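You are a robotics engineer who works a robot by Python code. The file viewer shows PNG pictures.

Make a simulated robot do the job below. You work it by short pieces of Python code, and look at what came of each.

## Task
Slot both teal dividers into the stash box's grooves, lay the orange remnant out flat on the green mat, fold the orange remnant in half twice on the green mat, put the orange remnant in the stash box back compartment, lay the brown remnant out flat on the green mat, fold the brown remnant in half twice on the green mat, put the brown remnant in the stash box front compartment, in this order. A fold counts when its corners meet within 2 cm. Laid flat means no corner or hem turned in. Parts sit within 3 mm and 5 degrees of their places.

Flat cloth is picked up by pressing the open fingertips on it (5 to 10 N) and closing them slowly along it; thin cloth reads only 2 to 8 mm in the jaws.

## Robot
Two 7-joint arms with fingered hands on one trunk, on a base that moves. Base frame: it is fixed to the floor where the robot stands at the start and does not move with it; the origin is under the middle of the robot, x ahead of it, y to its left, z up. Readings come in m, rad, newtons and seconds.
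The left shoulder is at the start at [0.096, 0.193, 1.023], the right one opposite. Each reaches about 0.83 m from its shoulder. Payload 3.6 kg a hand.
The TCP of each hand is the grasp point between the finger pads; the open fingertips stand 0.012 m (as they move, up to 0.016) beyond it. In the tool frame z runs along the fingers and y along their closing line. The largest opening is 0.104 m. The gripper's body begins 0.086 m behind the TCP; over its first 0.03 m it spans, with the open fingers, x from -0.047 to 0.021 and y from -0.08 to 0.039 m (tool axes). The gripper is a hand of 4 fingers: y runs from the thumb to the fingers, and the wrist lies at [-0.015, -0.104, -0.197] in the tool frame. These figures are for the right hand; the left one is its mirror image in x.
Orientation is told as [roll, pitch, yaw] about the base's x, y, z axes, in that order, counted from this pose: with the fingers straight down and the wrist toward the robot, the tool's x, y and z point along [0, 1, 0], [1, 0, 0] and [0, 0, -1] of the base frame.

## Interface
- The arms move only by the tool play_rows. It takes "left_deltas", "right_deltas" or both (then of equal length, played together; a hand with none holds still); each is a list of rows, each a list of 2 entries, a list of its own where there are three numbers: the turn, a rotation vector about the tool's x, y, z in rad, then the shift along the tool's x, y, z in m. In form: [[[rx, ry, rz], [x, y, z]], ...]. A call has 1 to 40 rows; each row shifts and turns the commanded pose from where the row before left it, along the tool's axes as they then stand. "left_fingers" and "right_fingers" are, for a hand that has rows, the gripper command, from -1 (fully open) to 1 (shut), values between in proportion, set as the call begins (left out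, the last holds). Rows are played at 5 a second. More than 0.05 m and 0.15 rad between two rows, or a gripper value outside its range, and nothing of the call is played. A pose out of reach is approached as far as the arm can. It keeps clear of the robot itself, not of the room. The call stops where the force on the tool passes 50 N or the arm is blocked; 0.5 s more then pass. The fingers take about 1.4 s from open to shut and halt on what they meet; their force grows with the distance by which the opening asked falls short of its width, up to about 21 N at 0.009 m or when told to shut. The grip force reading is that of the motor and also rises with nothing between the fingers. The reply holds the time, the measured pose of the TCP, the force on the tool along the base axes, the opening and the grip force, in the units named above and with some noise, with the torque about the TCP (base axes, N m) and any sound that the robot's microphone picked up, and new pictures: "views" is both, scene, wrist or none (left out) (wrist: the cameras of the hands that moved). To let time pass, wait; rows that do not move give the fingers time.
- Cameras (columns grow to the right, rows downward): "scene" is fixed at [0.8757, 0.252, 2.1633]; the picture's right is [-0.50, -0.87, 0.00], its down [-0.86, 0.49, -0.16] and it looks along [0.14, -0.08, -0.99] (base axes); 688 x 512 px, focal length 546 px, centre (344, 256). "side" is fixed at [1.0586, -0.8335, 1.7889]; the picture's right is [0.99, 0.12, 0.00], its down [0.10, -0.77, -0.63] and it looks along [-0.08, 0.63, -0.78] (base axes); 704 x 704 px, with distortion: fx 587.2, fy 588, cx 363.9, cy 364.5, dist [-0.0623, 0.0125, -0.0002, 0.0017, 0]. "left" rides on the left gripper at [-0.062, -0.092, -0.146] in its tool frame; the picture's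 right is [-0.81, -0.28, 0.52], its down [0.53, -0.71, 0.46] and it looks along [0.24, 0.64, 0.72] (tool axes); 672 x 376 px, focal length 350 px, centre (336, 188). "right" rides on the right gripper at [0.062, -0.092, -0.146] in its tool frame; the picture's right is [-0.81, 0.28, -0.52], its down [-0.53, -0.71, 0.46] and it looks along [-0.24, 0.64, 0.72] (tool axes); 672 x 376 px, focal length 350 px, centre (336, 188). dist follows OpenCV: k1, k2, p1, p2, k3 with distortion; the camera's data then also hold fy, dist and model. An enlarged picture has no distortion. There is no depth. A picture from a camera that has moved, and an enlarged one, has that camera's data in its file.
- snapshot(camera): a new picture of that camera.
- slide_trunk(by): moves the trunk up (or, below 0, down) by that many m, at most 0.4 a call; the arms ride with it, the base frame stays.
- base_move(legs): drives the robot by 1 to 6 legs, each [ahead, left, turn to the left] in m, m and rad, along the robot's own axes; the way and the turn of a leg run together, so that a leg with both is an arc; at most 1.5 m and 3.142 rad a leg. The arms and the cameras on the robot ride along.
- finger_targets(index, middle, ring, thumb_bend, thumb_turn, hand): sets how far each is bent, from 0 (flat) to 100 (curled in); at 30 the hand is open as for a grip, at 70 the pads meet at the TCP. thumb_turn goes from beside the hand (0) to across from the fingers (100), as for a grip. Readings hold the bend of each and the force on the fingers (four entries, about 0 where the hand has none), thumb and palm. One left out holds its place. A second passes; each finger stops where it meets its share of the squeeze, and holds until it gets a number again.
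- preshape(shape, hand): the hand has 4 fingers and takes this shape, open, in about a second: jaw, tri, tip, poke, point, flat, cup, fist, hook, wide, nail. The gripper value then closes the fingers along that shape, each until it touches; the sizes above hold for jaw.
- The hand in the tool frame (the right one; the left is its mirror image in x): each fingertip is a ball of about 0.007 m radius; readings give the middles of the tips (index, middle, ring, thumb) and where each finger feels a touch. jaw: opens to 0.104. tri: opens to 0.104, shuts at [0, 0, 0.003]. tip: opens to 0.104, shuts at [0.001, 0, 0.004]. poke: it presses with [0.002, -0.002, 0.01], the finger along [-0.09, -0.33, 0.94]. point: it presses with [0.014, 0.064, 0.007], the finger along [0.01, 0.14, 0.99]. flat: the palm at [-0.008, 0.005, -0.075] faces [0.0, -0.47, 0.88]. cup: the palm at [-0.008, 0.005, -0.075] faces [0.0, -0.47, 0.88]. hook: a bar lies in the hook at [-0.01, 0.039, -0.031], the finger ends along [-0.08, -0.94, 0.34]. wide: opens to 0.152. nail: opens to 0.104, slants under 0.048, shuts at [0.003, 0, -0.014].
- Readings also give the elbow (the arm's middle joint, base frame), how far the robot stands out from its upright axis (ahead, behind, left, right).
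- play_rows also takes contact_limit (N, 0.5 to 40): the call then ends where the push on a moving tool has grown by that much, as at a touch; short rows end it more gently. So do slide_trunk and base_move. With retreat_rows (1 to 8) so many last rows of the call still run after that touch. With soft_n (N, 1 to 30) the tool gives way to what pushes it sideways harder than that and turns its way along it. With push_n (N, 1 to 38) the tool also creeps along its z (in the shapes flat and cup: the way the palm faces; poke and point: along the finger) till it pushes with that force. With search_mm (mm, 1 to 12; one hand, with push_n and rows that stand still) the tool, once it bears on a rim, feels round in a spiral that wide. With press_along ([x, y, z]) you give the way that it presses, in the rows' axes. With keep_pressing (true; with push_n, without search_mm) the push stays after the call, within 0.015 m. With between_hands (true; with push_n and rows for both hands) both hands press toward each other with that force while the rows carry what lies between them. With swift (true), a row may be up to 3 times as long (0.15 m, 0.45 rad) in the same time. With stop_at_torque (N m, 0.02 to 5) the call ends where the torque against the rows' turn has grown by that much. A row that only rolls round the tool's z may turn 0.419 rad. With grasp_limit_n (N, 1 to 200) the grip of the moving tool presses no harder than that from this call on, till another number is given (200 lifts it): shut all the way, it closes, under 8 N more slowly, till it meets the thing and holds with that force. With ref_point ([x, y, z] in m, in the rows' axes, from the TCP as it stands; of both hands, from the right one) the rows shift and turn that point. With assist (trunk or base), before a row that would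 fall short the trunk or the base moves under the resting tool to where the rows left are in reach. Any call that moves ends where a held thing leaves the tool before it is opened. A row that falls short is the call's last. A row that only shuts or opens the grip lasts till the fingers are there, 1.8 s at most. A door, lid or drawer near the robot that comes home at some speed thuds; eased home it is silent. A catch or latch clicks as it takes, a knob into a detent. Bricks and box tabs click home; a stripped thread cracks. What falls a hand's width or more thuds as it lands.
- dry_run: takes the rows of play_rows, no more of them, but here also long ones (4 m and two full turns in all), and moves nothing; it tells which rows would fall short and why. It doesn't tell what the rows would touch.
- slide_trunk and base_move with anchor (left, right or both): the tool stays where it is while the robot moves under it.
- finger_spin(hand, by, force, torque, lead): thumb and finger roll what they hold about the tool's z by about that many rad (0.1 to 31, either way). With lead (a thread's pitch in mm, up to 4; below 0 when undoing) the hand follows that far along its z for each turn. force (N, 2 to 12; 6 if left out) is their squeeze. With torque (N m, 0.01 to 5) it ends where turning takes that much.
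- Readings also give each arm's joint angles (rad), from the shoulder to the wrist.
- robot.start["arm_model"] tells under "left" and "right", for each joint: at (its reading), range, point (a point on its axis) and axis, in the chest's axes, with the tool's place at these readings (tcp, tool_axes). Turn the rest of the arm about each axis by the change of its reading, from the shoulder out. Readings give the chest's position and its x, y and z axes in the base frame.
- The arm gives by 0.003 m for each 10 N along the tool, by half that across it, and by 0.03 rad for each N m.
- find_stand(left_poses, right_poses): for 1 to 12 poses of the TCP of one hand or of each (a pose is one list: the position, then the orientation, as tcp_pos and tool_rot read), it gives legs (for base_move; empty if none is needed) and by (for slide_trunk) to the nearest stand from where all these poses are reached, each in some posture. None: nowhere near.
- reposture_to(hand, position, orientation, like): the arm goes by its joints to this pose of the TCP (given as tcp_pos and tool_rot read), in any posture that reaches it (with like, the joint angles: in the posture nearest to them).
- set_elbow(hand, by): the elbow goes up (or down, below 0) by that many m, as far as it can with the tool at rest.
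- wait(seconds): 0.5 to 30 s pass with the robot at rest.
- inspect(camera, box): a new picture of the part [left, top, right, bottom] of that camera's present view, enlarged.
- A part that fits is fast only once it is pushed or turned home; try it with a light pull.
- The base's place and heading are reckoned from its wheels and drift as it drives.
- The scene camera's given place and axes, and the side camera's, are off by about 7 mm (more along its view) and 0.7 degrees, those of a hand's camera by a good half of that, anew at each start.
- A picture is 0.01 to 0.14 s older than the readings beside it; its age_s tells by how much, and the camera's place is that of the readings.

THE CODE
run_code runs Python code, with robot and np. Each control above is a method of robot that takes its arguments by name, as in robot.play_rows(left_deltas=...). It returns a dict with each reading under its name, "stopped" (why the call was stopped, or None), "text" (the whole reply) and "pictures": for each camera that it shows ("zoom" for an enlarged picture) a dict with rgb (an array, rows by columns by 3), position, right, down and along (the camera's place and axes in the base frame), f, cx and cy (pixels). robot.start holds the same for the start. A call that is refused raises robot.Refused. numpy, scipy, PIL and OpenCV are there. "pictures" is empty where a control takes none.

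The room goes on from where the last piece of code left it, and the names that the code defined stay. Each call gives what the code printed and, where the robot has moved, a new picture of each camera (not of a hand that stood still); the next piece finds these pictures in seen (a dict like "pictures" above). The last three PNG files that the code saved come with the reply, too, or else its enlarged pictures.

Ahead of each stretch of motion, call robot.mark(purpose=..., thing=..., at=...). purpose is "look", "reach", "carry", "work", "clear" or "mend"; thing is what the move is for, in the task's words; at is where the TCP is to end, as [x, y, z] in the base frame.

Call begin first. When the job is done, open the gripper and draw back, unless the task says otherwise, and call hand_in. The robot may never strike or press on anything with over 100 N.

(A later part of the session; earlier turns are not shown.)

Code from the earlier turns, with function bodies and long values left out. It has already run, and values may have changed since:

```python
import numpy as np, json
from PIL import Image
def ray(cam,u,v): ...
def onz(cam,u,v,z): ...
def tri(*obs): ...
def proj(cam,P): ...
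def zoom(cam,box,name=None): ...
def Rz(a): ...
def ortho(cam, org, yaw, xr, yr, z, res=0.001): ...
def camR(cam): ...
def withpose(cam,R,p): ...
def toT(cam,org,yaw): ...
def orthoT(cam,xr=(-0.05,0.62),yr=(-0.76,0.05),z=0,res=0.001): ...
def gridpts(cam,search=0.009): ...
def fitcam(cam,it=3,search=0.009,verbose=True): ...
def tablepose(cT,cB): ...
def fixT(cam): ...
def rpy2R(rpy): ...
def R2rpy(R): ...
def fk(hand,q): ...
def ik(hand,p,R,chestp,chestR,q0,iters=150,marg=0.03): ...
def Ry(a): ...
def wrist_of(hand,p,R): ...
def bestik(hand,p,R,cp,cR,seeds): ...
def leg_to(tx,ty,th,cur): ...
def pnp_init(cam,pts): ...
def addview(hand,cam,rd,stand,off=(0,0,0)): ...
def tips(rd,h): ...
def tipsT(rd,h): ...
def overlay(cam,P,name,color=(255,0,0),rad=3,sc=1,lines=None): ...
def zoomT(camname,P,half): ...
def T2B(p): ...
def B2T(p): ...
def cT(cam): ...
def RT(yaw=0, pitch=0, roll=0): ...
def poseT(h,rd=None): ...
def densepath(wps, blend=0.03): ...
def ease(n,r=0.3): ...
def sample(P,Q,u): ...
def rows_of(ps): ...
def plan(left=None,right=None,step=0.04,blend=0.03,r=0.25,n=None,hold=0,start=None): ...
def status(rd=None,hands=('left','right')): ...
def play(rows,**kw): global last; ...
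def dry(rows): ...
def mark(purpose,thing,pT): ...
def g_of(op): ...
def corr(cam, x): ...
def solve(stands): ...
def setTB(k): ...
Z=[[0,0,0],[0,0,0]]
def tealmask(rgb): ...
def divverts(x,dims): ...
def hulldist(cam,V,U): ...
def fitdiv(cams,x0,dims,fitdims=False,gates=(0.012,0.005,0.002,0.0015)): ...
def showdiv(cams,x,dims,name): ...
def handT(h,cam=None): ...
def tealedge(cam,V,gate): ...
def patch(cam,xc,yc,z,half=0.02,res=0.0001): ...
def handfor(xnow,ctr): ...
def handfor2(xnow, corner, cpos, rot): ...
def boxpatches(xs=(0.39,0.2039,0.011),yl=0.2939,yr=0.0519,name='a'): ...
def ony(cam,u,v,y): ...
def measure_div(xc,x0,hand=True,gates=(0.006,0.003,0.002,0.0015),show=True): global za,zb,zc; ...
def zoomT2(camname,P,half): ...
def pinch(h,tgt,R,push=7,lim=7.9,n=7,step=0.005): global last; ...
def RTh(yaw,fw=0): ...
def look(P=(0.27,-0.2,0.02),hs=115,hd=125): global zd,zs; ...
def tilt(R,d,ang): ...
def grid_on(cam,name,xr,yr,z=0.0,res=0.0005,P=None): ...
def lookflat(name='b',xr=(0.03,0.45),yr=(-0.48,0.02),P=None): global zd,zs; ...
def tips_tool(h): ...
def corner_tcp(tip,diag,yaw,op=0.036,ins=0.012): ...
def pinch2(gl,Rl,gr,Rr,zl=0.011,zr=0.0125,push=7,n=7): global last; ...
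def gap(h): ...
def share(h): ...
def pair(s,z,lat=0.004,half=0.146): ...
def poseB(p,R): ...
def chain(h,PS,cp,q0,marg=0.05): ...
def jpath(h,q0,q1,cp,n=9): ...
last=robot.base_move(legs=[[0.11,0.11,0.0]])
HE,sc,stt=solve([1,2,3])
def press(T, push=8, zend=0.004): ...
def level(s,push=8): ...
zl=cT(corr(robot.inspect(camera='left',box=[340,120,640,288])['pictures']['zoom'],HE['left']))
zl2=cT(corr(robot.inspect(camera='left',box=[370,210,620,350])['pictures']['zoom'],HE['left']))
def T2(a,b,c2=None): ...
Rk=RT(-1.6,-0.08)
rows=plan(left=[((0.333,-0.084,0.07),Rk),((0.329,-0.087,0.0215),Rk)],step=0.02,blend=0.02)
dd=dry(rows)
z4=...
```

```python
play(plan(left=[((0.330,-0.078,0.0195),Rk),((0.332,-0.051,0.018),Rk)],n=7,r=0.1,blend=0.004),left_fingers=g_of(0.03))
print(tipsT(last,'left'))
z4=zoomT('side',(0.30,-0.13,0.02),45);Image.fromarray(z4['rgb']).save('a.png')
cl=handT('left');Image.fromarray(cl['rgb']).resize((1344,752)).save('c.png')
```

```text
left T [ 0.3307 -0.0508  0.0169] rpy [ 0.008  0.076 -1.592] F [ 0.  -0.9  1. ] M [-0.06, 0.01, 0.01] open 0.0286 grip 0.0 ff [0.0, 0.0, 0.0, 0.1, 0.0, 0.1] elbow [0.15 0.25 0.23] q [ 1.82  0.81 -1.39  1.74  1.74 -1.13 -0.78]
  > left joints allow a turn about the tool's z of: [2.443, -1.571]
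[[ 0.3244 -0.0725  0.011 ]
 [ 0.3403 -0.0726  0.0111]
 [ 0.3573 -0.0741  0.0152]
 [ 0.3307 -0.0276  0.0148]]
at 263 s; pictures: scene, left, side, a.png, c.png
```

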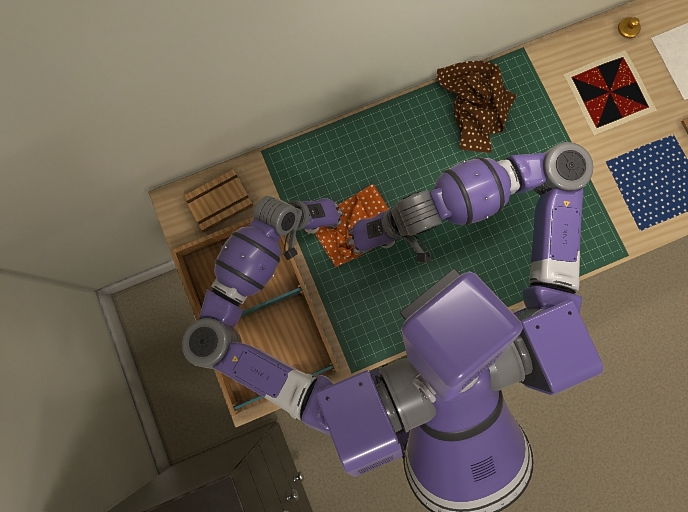

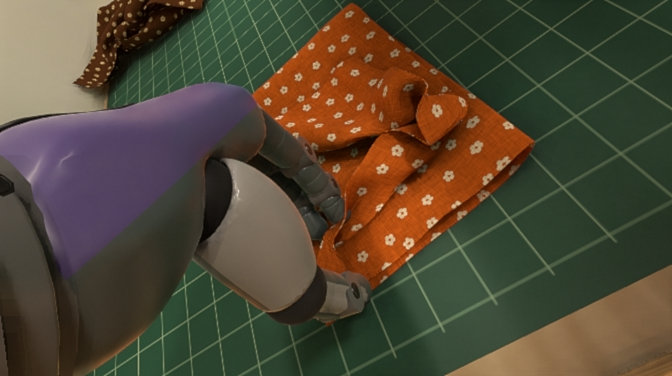

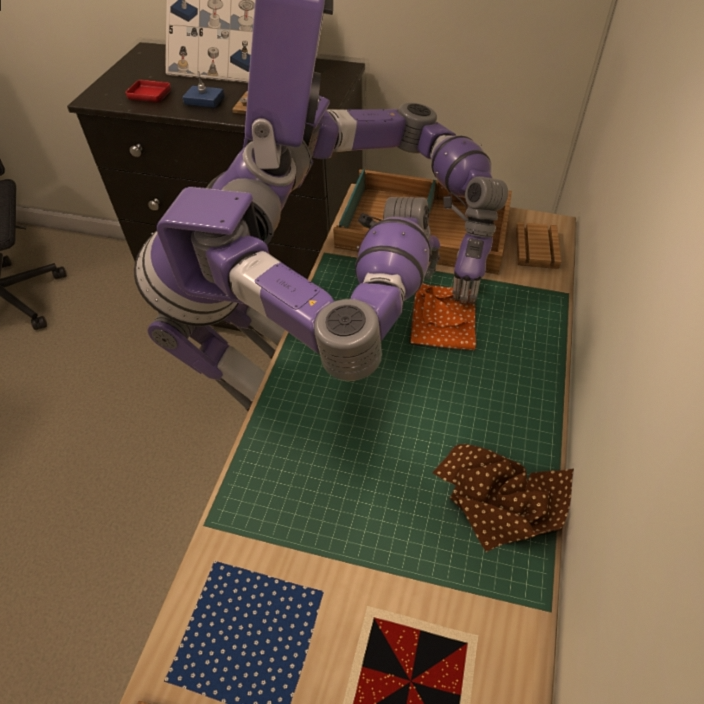

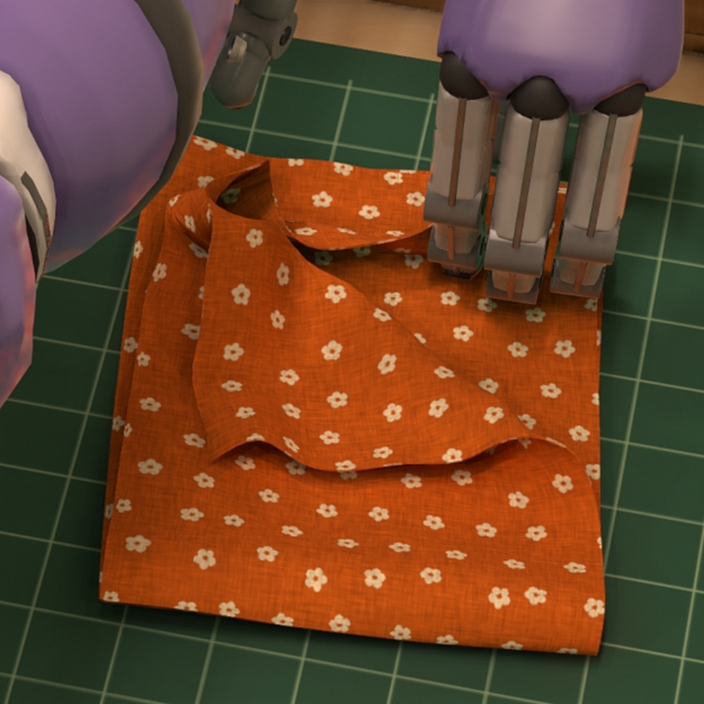

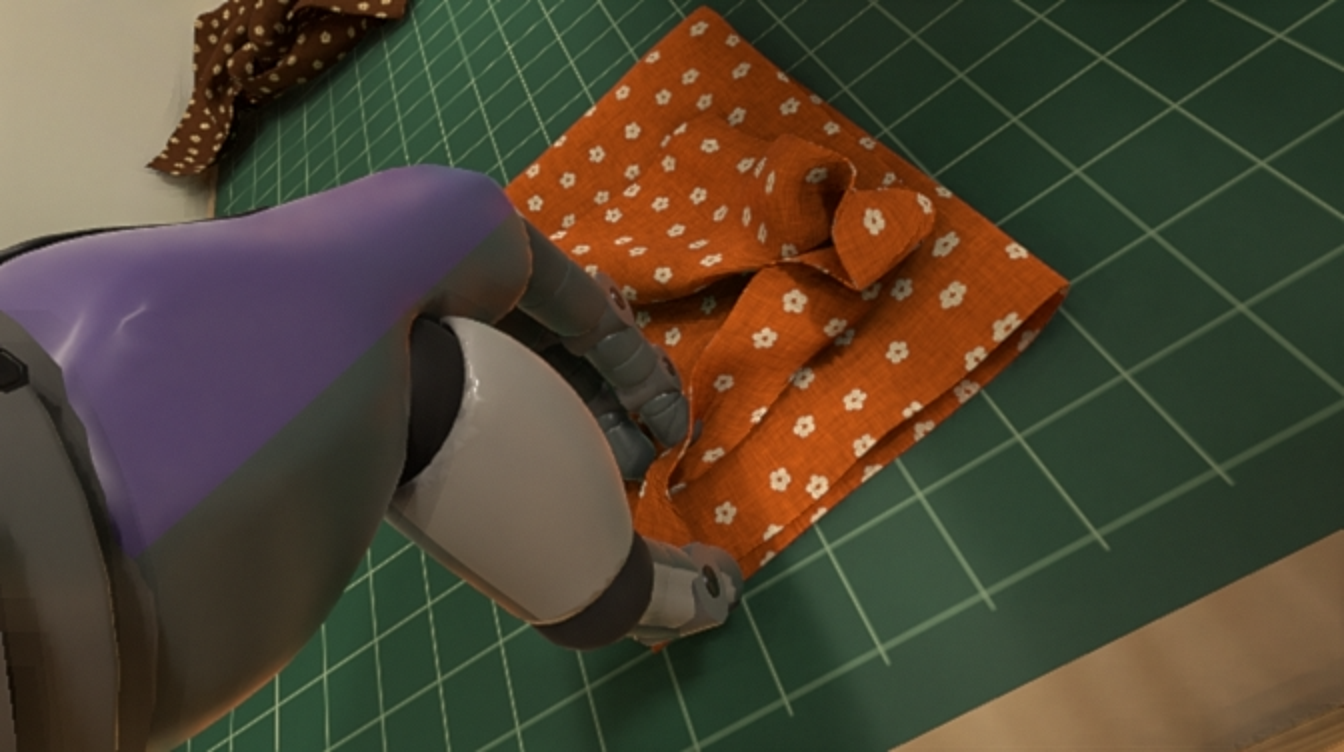

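```python
print('fold near',onz(z4,100,595,0.005),'fold far',onz(z4,600,648,0.005))
print('left near',onz(cl,1068/2,288/2,0.008),'left far',onz(cl,657/2,652/2,0.001))
print('B',onz(z4,213,461,0.008))
print('cone tip',tri((z4,268,158),(cl,859/2,289/2)))
print('cone near',tri((z4,172,203),(cl,925/2,203/2)))
print('crease',onz(cl,672/2,492/2,0.005),onz(cl,840/2,335/2,0.005))
```

```text
fold near [ 0.2464 -0.2237  0.005 ] fold far [ 0.3834 -0.2095  0.005 ]
left near [ 0.2258 -0.0458  0.008 ] left far [ 0.3557 -0.0236  0.001 ]
B [ 0.2679 -0.1694  0.008 ]
cone tip (array([ 0.2632, -0.0644,  0.027 ]), [0.0001, 0.0001])
cone near (array([ 0.2381, -0.0807,  0.0183]), [0.0002, 0.0002])
crease [ 0.3339 -0.0584  0.005 ] [ 0.2729 -0.0708  0.005 ]
at 263 s; pictures: none, as the robot has not moved
```

```python
Rp=RT(1.35,0.25);pp=np.array([0.266,-0.203])
rows=plan(right=[((0.255,-0.20,0.07),Rp),((pp[0],pp[1],0.03),Rp)],step=0.03,blend=0.025)
dd=dry(rows)
if 'every row' in dd['text']:
    mark('mend','orange remnant',(pp[0],pp[1],0.015))
    play(rows,right_fingers=g_of(0.004))
    play(plan(right=[((pp[0],pp[1],0.006),Rp)],step=0.005,r=0),contact_limit=3)
    play({'right_deltas':[Z]*2},push_n=5,keep_pressing=True)
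    print(tipsT(last,'right'))
    Rk2=RT(-1.5,-0.08)
    rows=plan(left=[((0.312,-0.040,0.018),Rk2),((0.28,-0.042,0.02),Rk2),((0.25,-0.028,0.021),Rk2)],step=0.011,blend=0.012)
    dd=dry(rows)
    if 'every row' in dd['text']:
        mark('mend','orange remnant',(0.25,-0.028,0.021))
        play(rows)
    print(tipsT(last,'left'))
    z4=zoomT('side',(0.30,-0.10,0.02),50);Image.fromarray(z4['rgb']).save('a.png')
    z3=zoomT('scene',(0.30,-0.10,0.02),55);Image.fromarray(z3['rgb']).save('b.png')
    cl=handT('left');cr=handT('right')
    Image.fromarray(np.vstack([cl['rgb'],cr['rgb']])).resize((1344,1504)).save('c.png')
```

```text
8 rows: every row is in reach
right fingertips at the last pose, as now bent (base frame): [[1.073, 0.042, 0.852], [1.089, 0.036, 0.852], [1.105, 0.03, 0.855], [1.062, -0.007, 0.84]]
right T [ 0.2659 -0.2019  0.0299] rpy [ 0.005 -0.256  1.35 ] F [-1.1  0.2 -0.9] M [0.03, -0.02, -0.03] open 0.003 grip 0.0 ff [0.0, 0.0, 0.0, 0.0, 0.1, 0.1] elbow [ 0.1  -0.6   0.24] q [ 1.77  1.03 -1.52  2.13  1.62 -0.6  -0.43]
  > right joints allow a turn about the tool's z of: [2.618, -3.142]
STOPPED: stopped in row 4 (right hand): the force on the tool changed by as much as was asked; the commanded pose now lies on the row's line, as far along as the tool got
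right T [ 0.2679 -0.2031  0.0199] rpy [ 0.005 -0.256  1.35 ] F [-0.3  0.4  1.3] M [0.0, 0.01, 0.02] open 0.0053 grip 0.2 ff [0.0, 0.0, 0.1, 0.1, 0.0, 0.0] elbow [ 0.09 -0.6   0.23] q [ 1.74  1.03 -1.52  2.12  1.62 -0.58 -0.45]
  > right joints allow a turn about the tool's z of: [2.618, -3.142]
  > stopped in row 4 (right hand): the force on the tool changed by as much as was asked; the commanded pose now lies on the row's line, as far along as the tool got
right T [ 0.2678 -0.2029  0.0196] rpy [-0.004 -0.255  1.35 ] F [-1.2 -0.7  3.4] M [-0.04, 0.01, -0.03] open 0.0032 grip 0.0 ff [0.0, 0.1, 0.1, 0.1, 0.0, 0.0] elbow [ 0.09 -0.6   0.23] q [ 1.74  1.03 -1.52  2.12  1.6  -0.58 -0.44]
  > right joints allow a turn about the tool's z of: [2.618, -3.142]
[[ 0.264  -0.192   0.0176]
 [ 0.2799 -0.1957  0.018 ]
 [ 0.2974 -0.1991  0.0217]
 [ 0.2658 -0.2101  0.0143]]
12 rows: every row is in reach
left fingertips at the last pose, as now bent (base frame): [[1.069, 0.17, 0.835], [1.086, 0.169, 0.835], [1.102, 0.167, 0.839], [1.077, 0.214, 0.839]]
left T [ 0.2503 -0.0278  0.0202] rpy [ 0.005  0.079 -1.502] F [ 0.3 -1.   0.4] M [0.01, 0.03, -0.02] open 0.0291 grip 0.1 ff [0.0, 0.0, 0.0, 0.0, 0.0, 0.0] elbow [0.09 0.3  0.24] q [ 1.76  1.05 -1.39  2.12  1.61 -1.04 -0.52]
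  > left joints allow a turn about the tool's z of: [2.967, -2.793]
[[ 0.2459 -0.0499  0.0142]
 [ 0.2618 -0.0486  0.0143]
 [ 0.2789 -0.0486  0.0183]
 [ 0.2482 -0.0047  0.0182]]
at 271 s; pictures: scene, right, left, side, a.png, b.png, c.png
```

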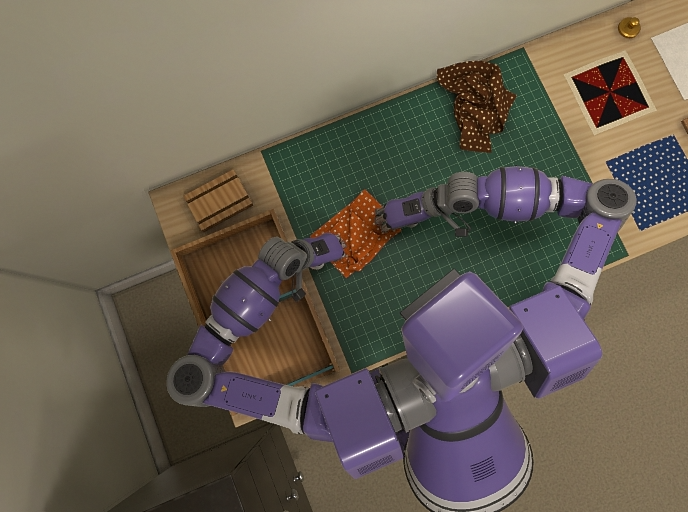

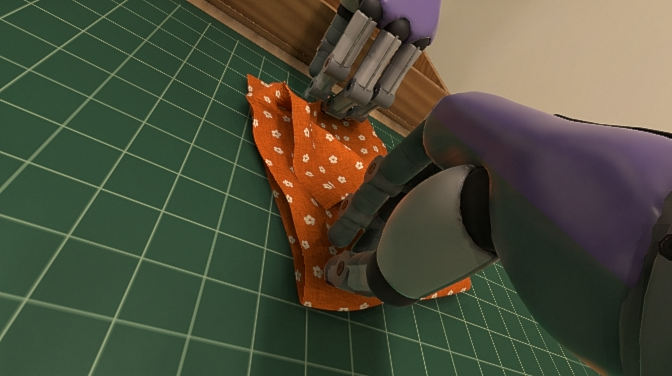

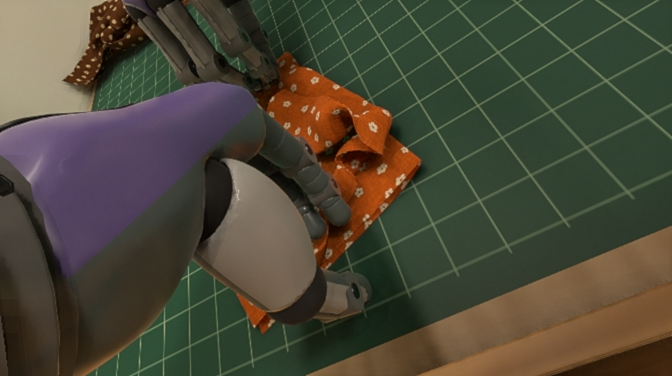

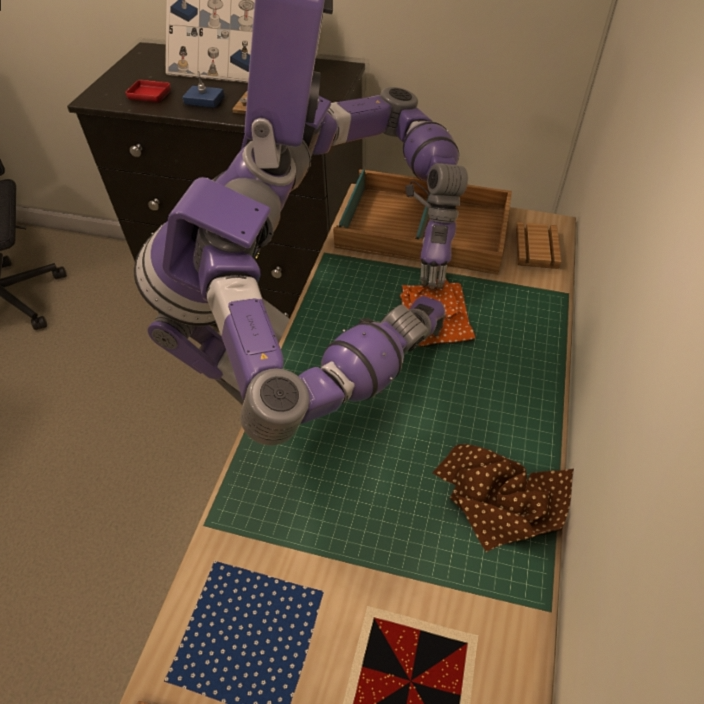

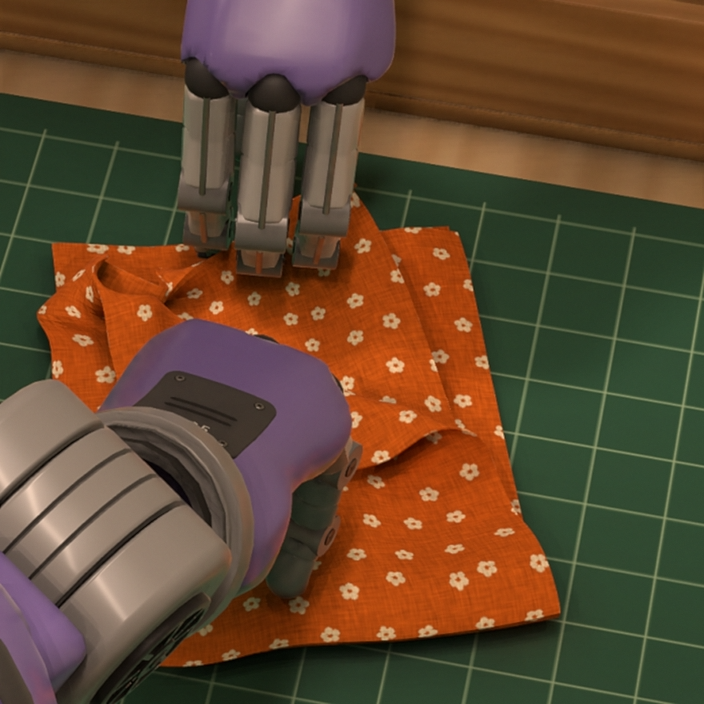

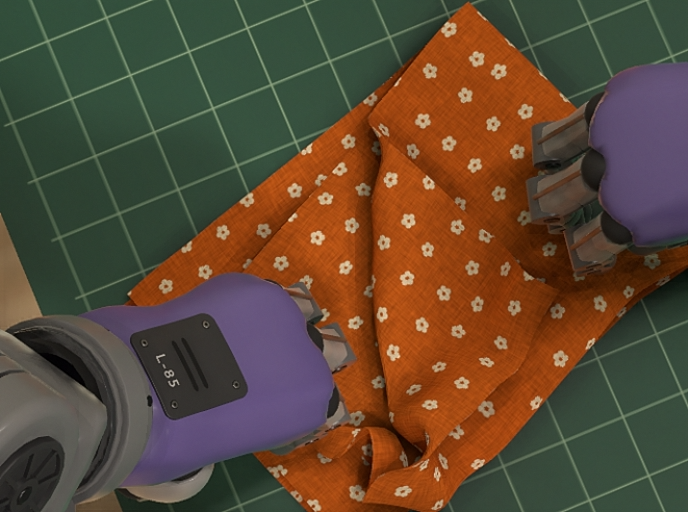

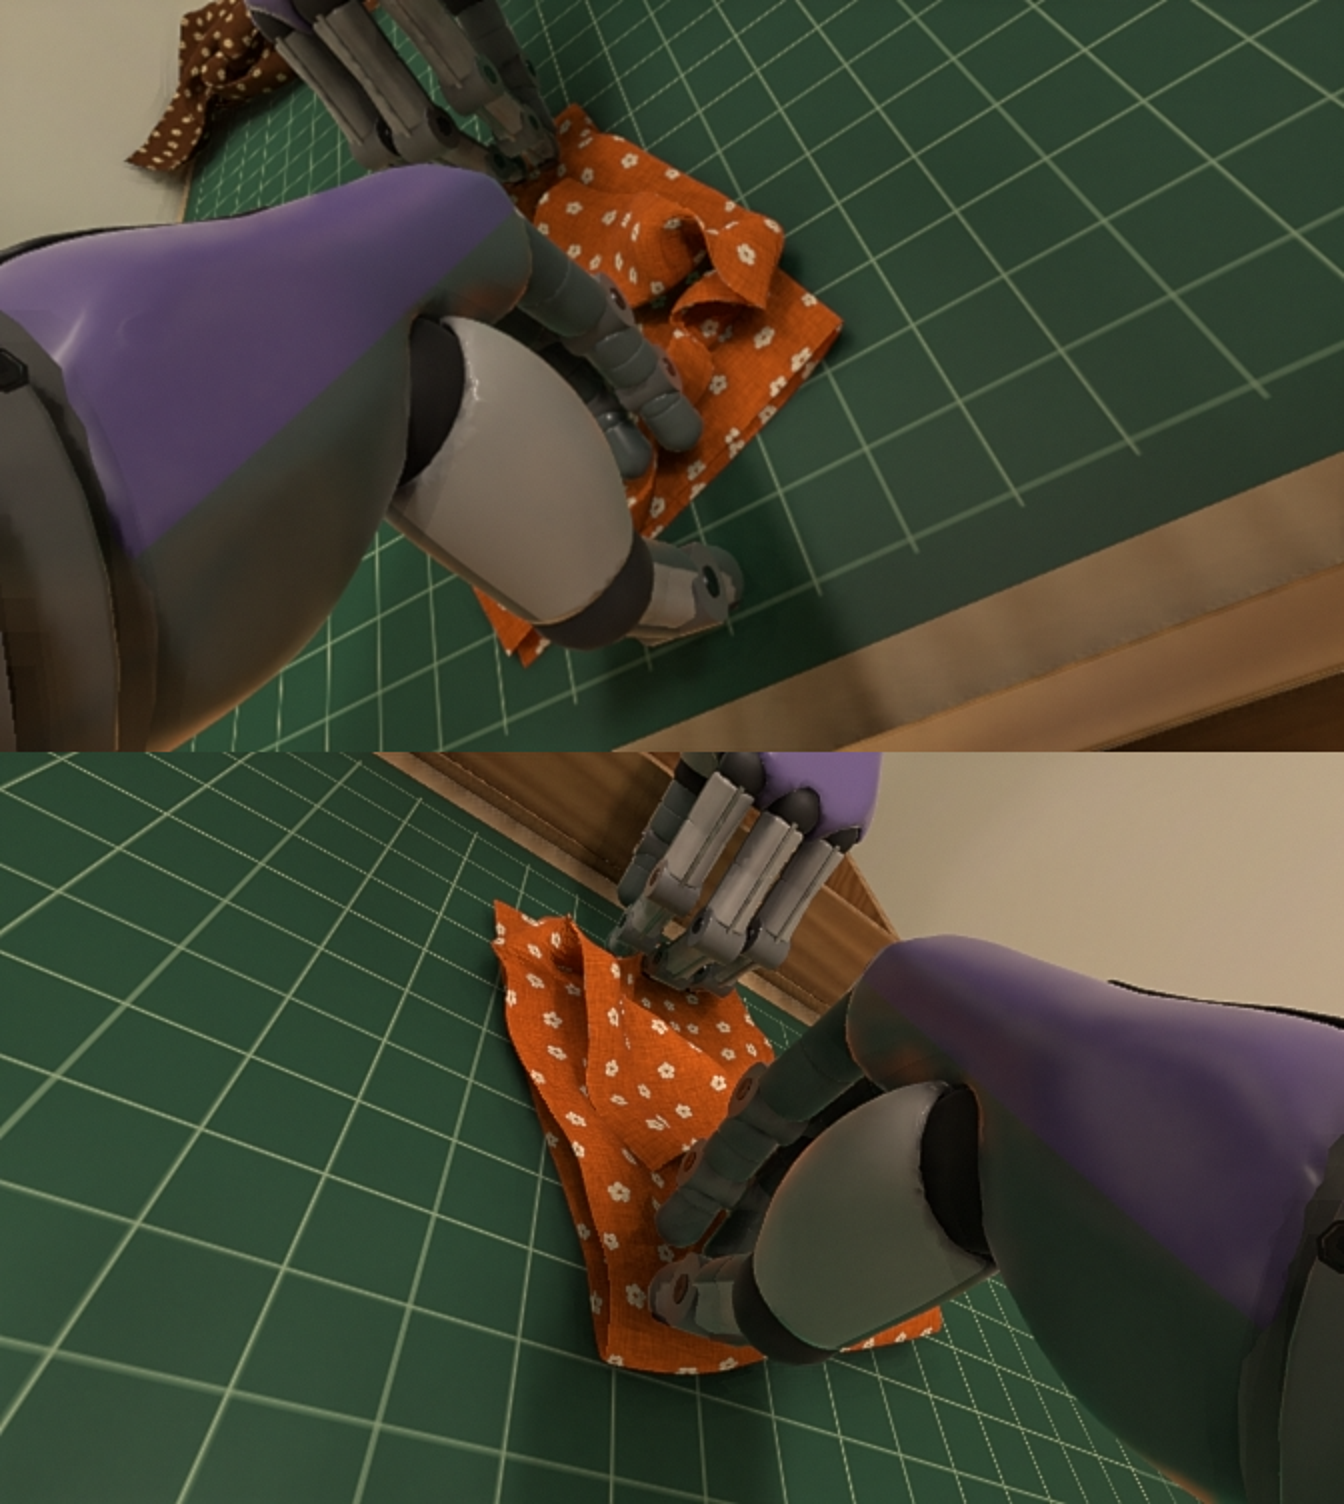

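```python
pl,Rl=poseT('left');pr,Rr=poseT('right')
mark('mend','orange remnant',(0.27,-0.20,0.075))
rows=plan(left=[(pl+[0.002,0.004,0.05],Rl),((0.26,0.03,0.15),RT(-1.5,0.15))],right=[(pr+[0,0,0.03],Rr),((0.272,-0.203,0.075),RT(1.55,0.25))],step=0.035,blend=0.02)
dd=dry(rows)
if 'every row' in dd['text']:
    play(rows,right_fingers=g_of(0.036))
    z4=zoomT('side',(0.29,-0.11,0.02),50);Image.fromarray(z4['rgb']).save('a.png')
    z3=zoomT('scene',(0.29,-0.11,0.02),60);Image.fromarray(z3['rgb']).save('b.png')
    cl=handT('left');cr=handT('right')
    Image.fromarray(np.vstack([cl['rgb'],cr['rgb']])).resize((1344,1504)).save('c.png')
```

```text
6 rows: every row is in reach
left fingertips at the last pose, as now bent (base frame): [[1.086, 0.225, 0.969], [1.103, 0.224, 0.97], [1.119, 0.223, 0.973], [1.095, 0.269, 0.964]]
right fingertips at the last pose, as now bent (base frame): [[1.071, 0.026, 0.892], [1.088, 0.023, 0.892], [1.105, 0.021, 0.895], [1.074, 0.006, 0.888]]
left T [0.2607 0.0297 0.1505] rpy [-0.004 -0.151 -1.497] F [-0.4 -0.9  1.3] M [0.03, 0.06, -0.01] open 0.0291 grip 0.1 ff [0.0, 0.0, 0.0, 0.1, 0.0, 0.0] elbow [0.04 0.33 0.28] q [ 1.84  1.27 -1.15  2.03  2.13 -1.18 -0.83]
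right T [ 0.2725 -0.201   0.074 ] rpy [ 0.001 -0.25   1.547] F [ 0.  -0.1 -1.1] M [-0.01, -0.02, 0.0] open 0.035 grip 0.1 ff [0.1, 0.2, 0.0, 0.1, 0.1, 0.0] elbow [ 0.11 -0.59  0.24] q [ 1.81  0.98 -1.4   2.03  1.93 -0.82 -0.73]
  > left joints allow a turn about the tool's z of: [2.618, -1.396]
  > right joints allow a turn about the tool's z of: [2.967, -2.793]
at 272 s; pictures: scene, right, left, side, a.png, b.png, c.png
```

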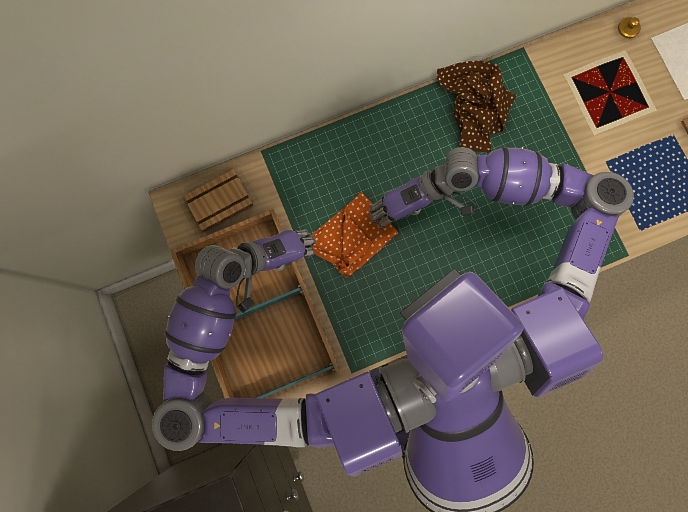

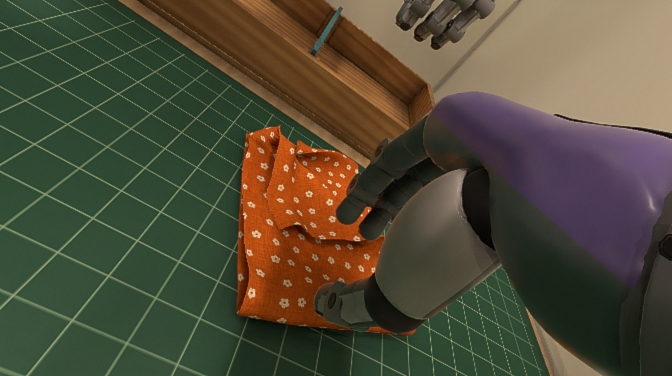

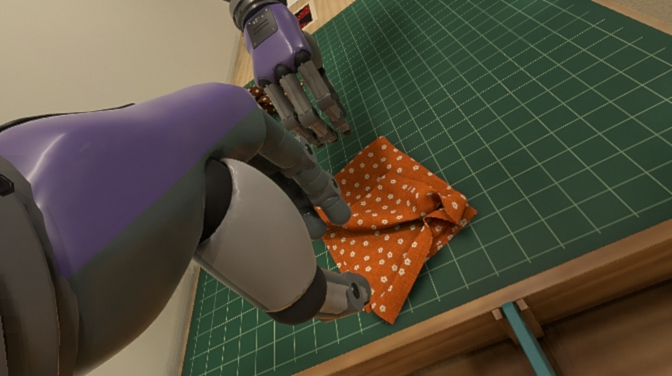

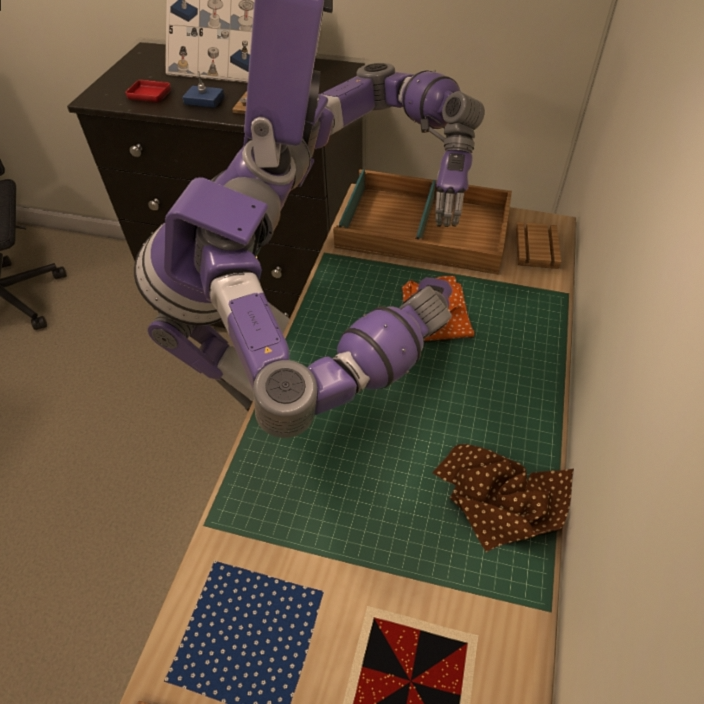

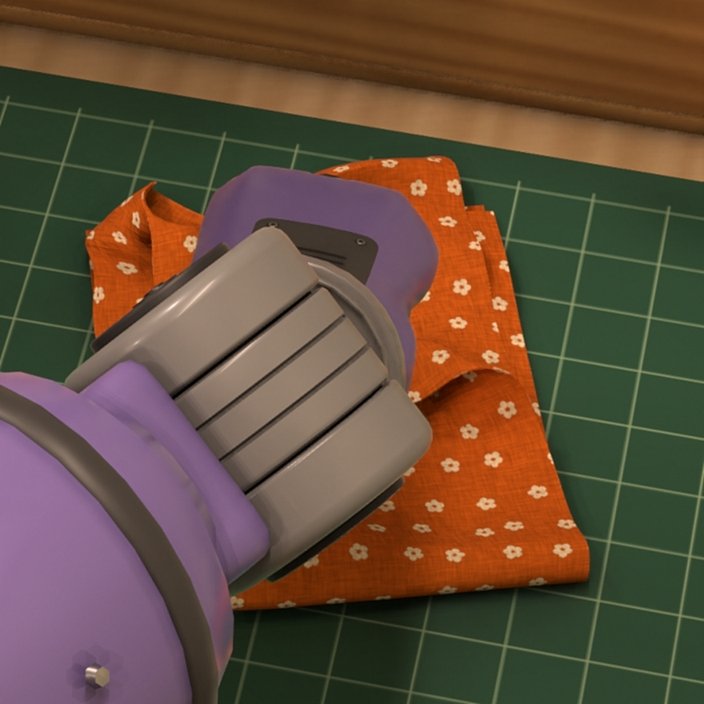

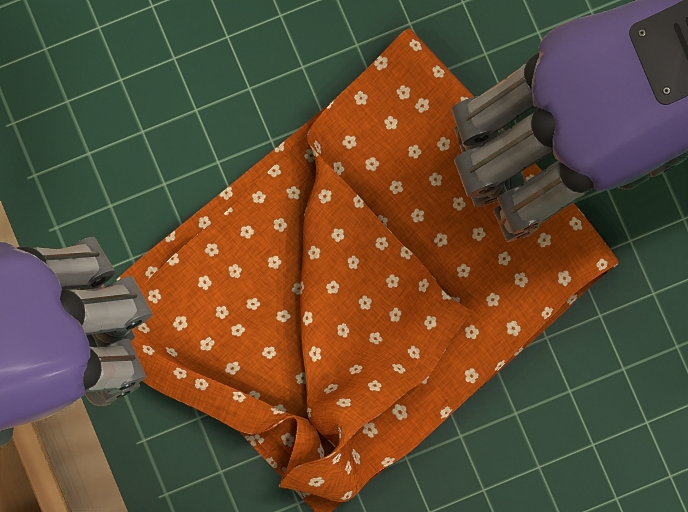

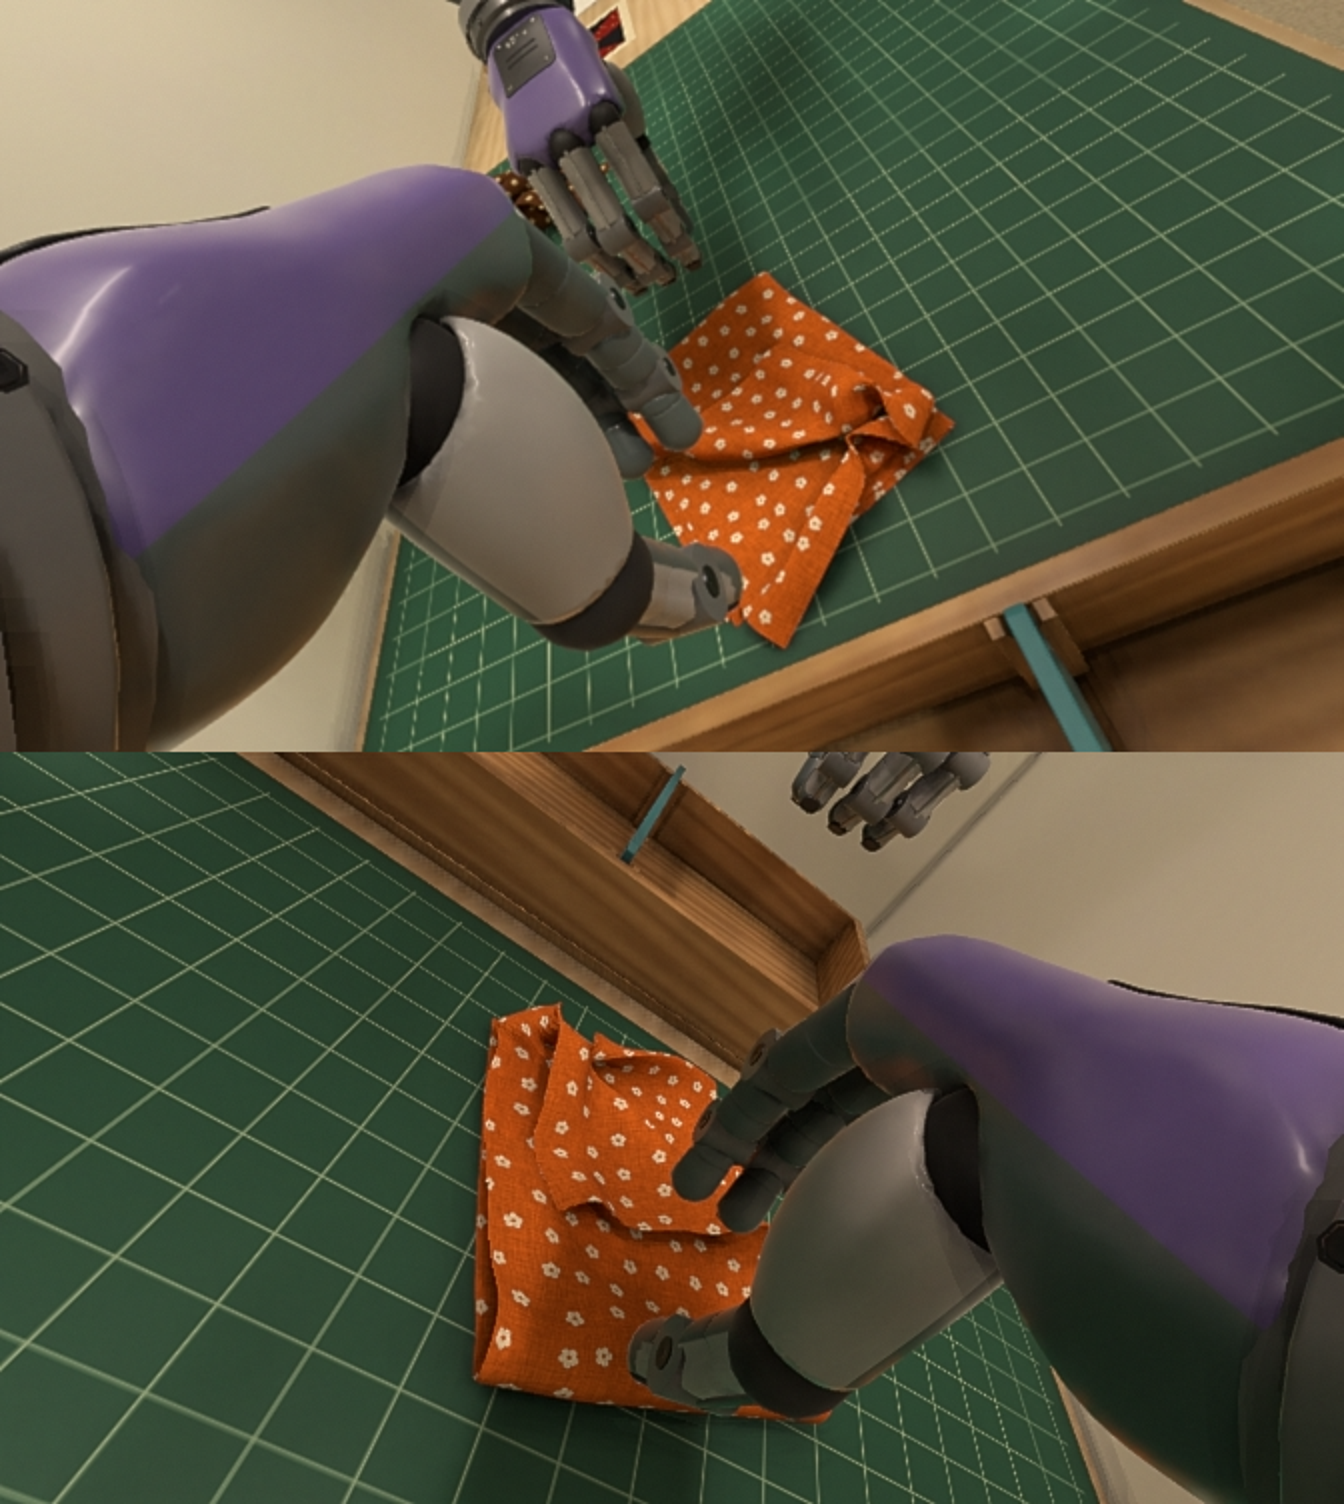

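```python
zr=cT(corr(robot.inspect(camera='right',box=[240,190,380,270])['pictures']['zoom'],HE['right']))
z5=zoomT('scene',(0.27,-0.14,0.01),25)
Image.fromarray(zr['rgb']).resize((1344,752),Image.LANCZOS).save('a.png');Image.fromarray(z5['rgb']).save('b.png')
for nm,uv,z in (('near-right',(619,264),0.005),('far-right',(408,29),0.005),('near-left',(322,518),0.008),('crease end',(308,135),0.015)): print(nm,onz(z3,*uv,z))
print('base far-left',onz(z4,484,206,0.001),onz(z4,494,212,0.003),'C',tri((z4,453,158),(cl,784/2,647/2)))
print('base near-left',onz(cl,955/2,425/2,0.008))
```

```text
near-right [ 0.2456 -0.2191  0.005 ]
far-right [ 0.3777 -0.1755  0.005 ]
near-left [ 0.1925 -0.0574  0.008 ]
crease end [ 0.3482 -0.1157  0.015 ]
base far-left [ 0.3201 -0.0123  0.001 ] [ 0.3239 -0.0165  0.003 ] C (array([0.3029, 0.0076, 0.0001]), [0.0037, 0.0037])
base near-left [ 0.1924 -0.0512  0.008 ]
at 272 s; pictures: a.png, b.png
```

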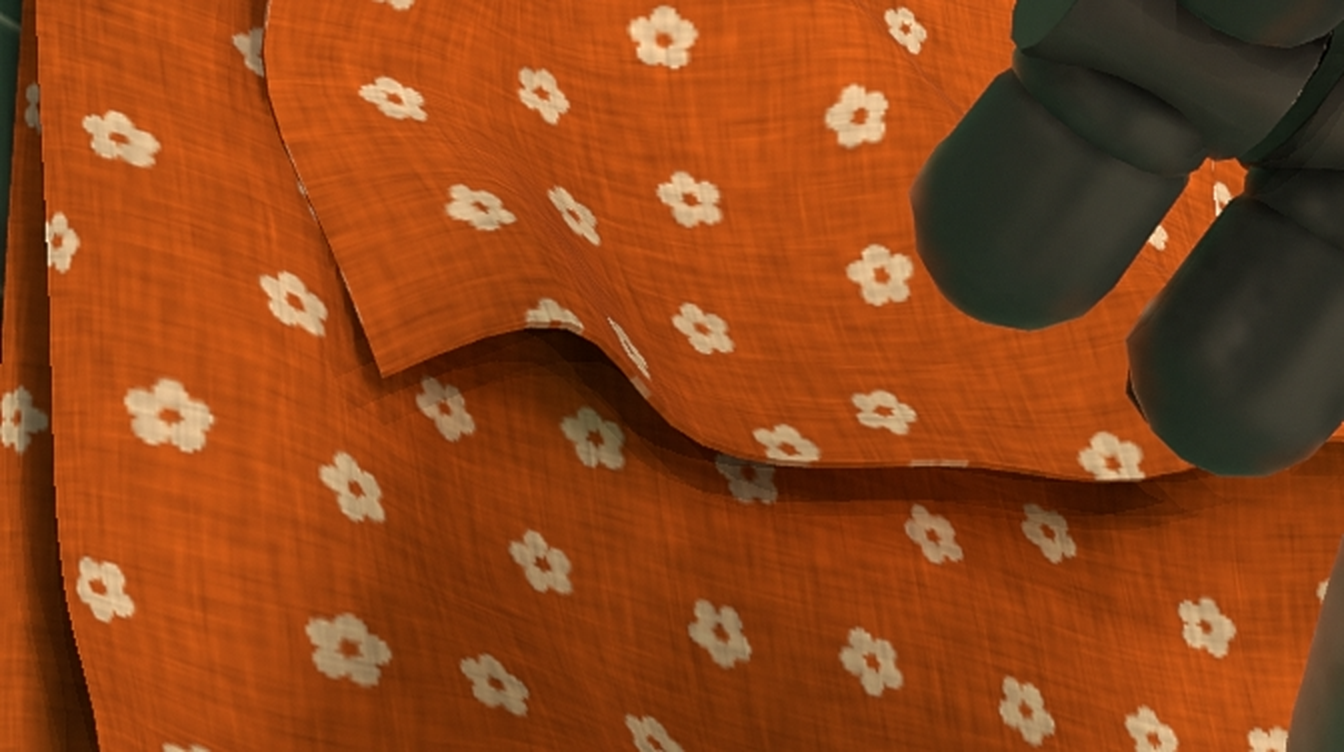

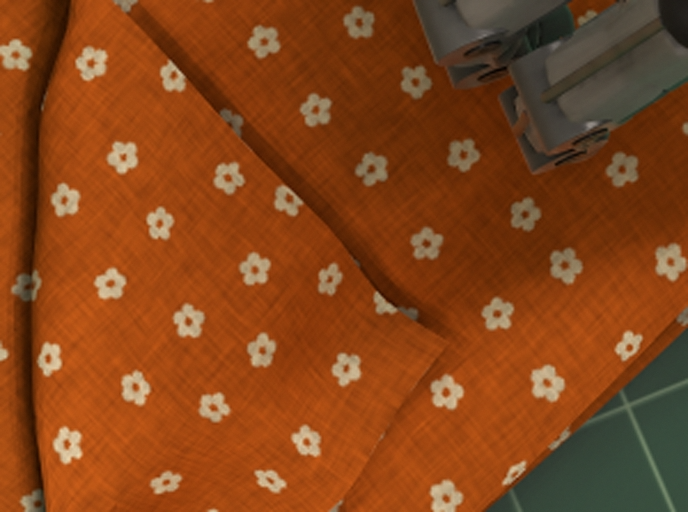

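```python
def T3(a,b):
    p,e=tri((zr,a[0]/2,a[1]/2),(z5,b[0],b[1]));return p.round(4),e[0]
print('tip',T3((382,377),(449,342)))
print('arch',T3((553,326),(389,305)))
print('hem 1',T3((785,450),(289,201)))
print('hem 2',T3((1112,465),(173,77)))
print('flap in',T3((480,207),(346,368)),T3((688,198),(262,350)),T3((702,328),(255,270)),T3((663,37),(213,407)))
print('body',T3((352,487),(497,313)),T3((540,562),(427,243)),T3((720,633),(371,168)),T3((292,302),(446,392)))
```

```text
tip (array([ 0.2498, -0.1515,  0.0128]), 0.0003)
arch (array([ 0.2594, -0.1436,  0.0189]), 0.0005)
hem 1 (array([ 0.2844, -0.1352,  0.0123]), 0.0002)
hem 2 (array([ 0.3117, -0.1241,  0.0198]), 0.0002)
flap in (array([ 0.252 , -0.1324,  0.0157]), 0.0001) (array([ 0.2642, -0.1204,  0.0176]), 0.004) (array([ 0.2755, -0.125 ,  0.01  ]), 0.0001) (array([ 0.2572, -0.108 ,  0.021 ]), 0.0036)
body (array([ 0.2513, -0.1615,  0.0115]), 0.0) (array([ 0.2683, -0.1554,  0.0079]), 0.0) (array([ 0.285 , -0.1516,  0.0069]), 0.0) (array([ 0.2418, -0.1476,  0.0111]), 0.0001)
at 272 s; pictures: none, as the robot has not moved
```

```python
tt=tips_tool('right');Rs=RT(1.6,0.15);off=Rs@tt[3]
th=np.array([0.2605,-0.160,0.0165]);pT=th-off;print(pT,[(pT+Rs@t).round(4) for t in tt])
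rows=plan(right=[(pT+[0,-0.004,0.025],Rs),(pT,Rs)],step=0.016,blend=0.012)
dd=dry(rows)
if 'every row' in dd['text']:
    mark('reach','orange remnant',pT)
    play(rows);print(tipsT(last,'right'))
    zr=cT(corr(robot.inspect(camera='right',box=[230,170,470,340])['pictures']['zoom'],HE['right']))
    a_=zr['rgb'].copy()
    rows=plan(right=[(pT+[0,0.011,-0.0025],Rs)],n=5,r=0,hold=4)
    play(rows,right_fingers=1,grasp_limit_n=7.9);print(gap('right'),tipsT(last,'right'))
    zr=cT(corr(robot.inspect(camera='right',box=[230,170,470,340])['pictures']['zoom'],HE['right']))
    Image.fromarray(np.vstack([a_,zr['rgb']])).resize((1008,1128),Image.LANCZOS).save('a.png')
    z5=zoomT('scene',(0.27,-0.11,0.01),45);Image.fromarray(z5['rgb']).save('b.png')
    cl=handT('left');Image.fromarray(cl['rgb']).resize((1344,752)).save('c.png')
```

```text
[ 0.2604 -0.1348  0.0239] [array([ 0.2535, -0.1099,  0.0233]), array([ 0.2701, -0.1094,  0.0231]), array([ 0.2873, -0.1097,  0.0277]), array([ 0.2605, -0.16  ,  0.0165])]
8 rows: every row is in reach
right fingertips at the last pose, as now bent (base frame): [[1.068, 0.108, 0.843], [1.085, 0.107, 0.843], [1.102, 0.104, 0.847], [1.069, 0.057, 0.836]]
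right T [ 0.2601 -0.1358  0.0218] rpy [ 0.002 -0.146  1.593] F [-0.   0.1 -0.1] M [0.01, 0.03, 0.03] open 0.035 grip 0.0 ff [0.0, 0.1, 0.0, 0.1, 0.0, 0.0] elbow [ 0.16 -0.53  0.23] q [ 1.83  0.74 -1.54  1.99  1.66 -0.78 -0.49]
  > right joints allow a turn about the tool's z of: [2.793, -2.967]
[[ 0.2534 -0.1109  0.0211]
 [ 0.27   -0.1105  0.0209]
 [ 0.2872 -0.1109  0.0255]
 [ 0.26   -0.161   0.0146]]
right T [ 0.2589 -0.1246  0.0203] rpy [-0.002 -0.156  1.606] F [-0.2  0.1 -0.8] M [0.03, -0.04, -0.02] open 0.0002 grip 7.9 ff [0.0, 0.0, 0.1, 0.0, 0.0, 0.1] elbow [ 0.17 -0.52  0.23] q [ 1.84  0.71 -1.55  1.98  1.65 -0.76 -0.48]
  > right joints allow a turn about the tool's z of: [2.793, -2.967]
0.0089 [[ 0.2523 -0.1238  0.0175]
 [ 0.2695 -0.1218  0.016 ]
 [ 0.2876 -0.1247  0.0194]
 [ 0.2587 -0.1316  0.0149]]
at 277 s; pictures: scene, right, side, a.png, b.png, c.png
```

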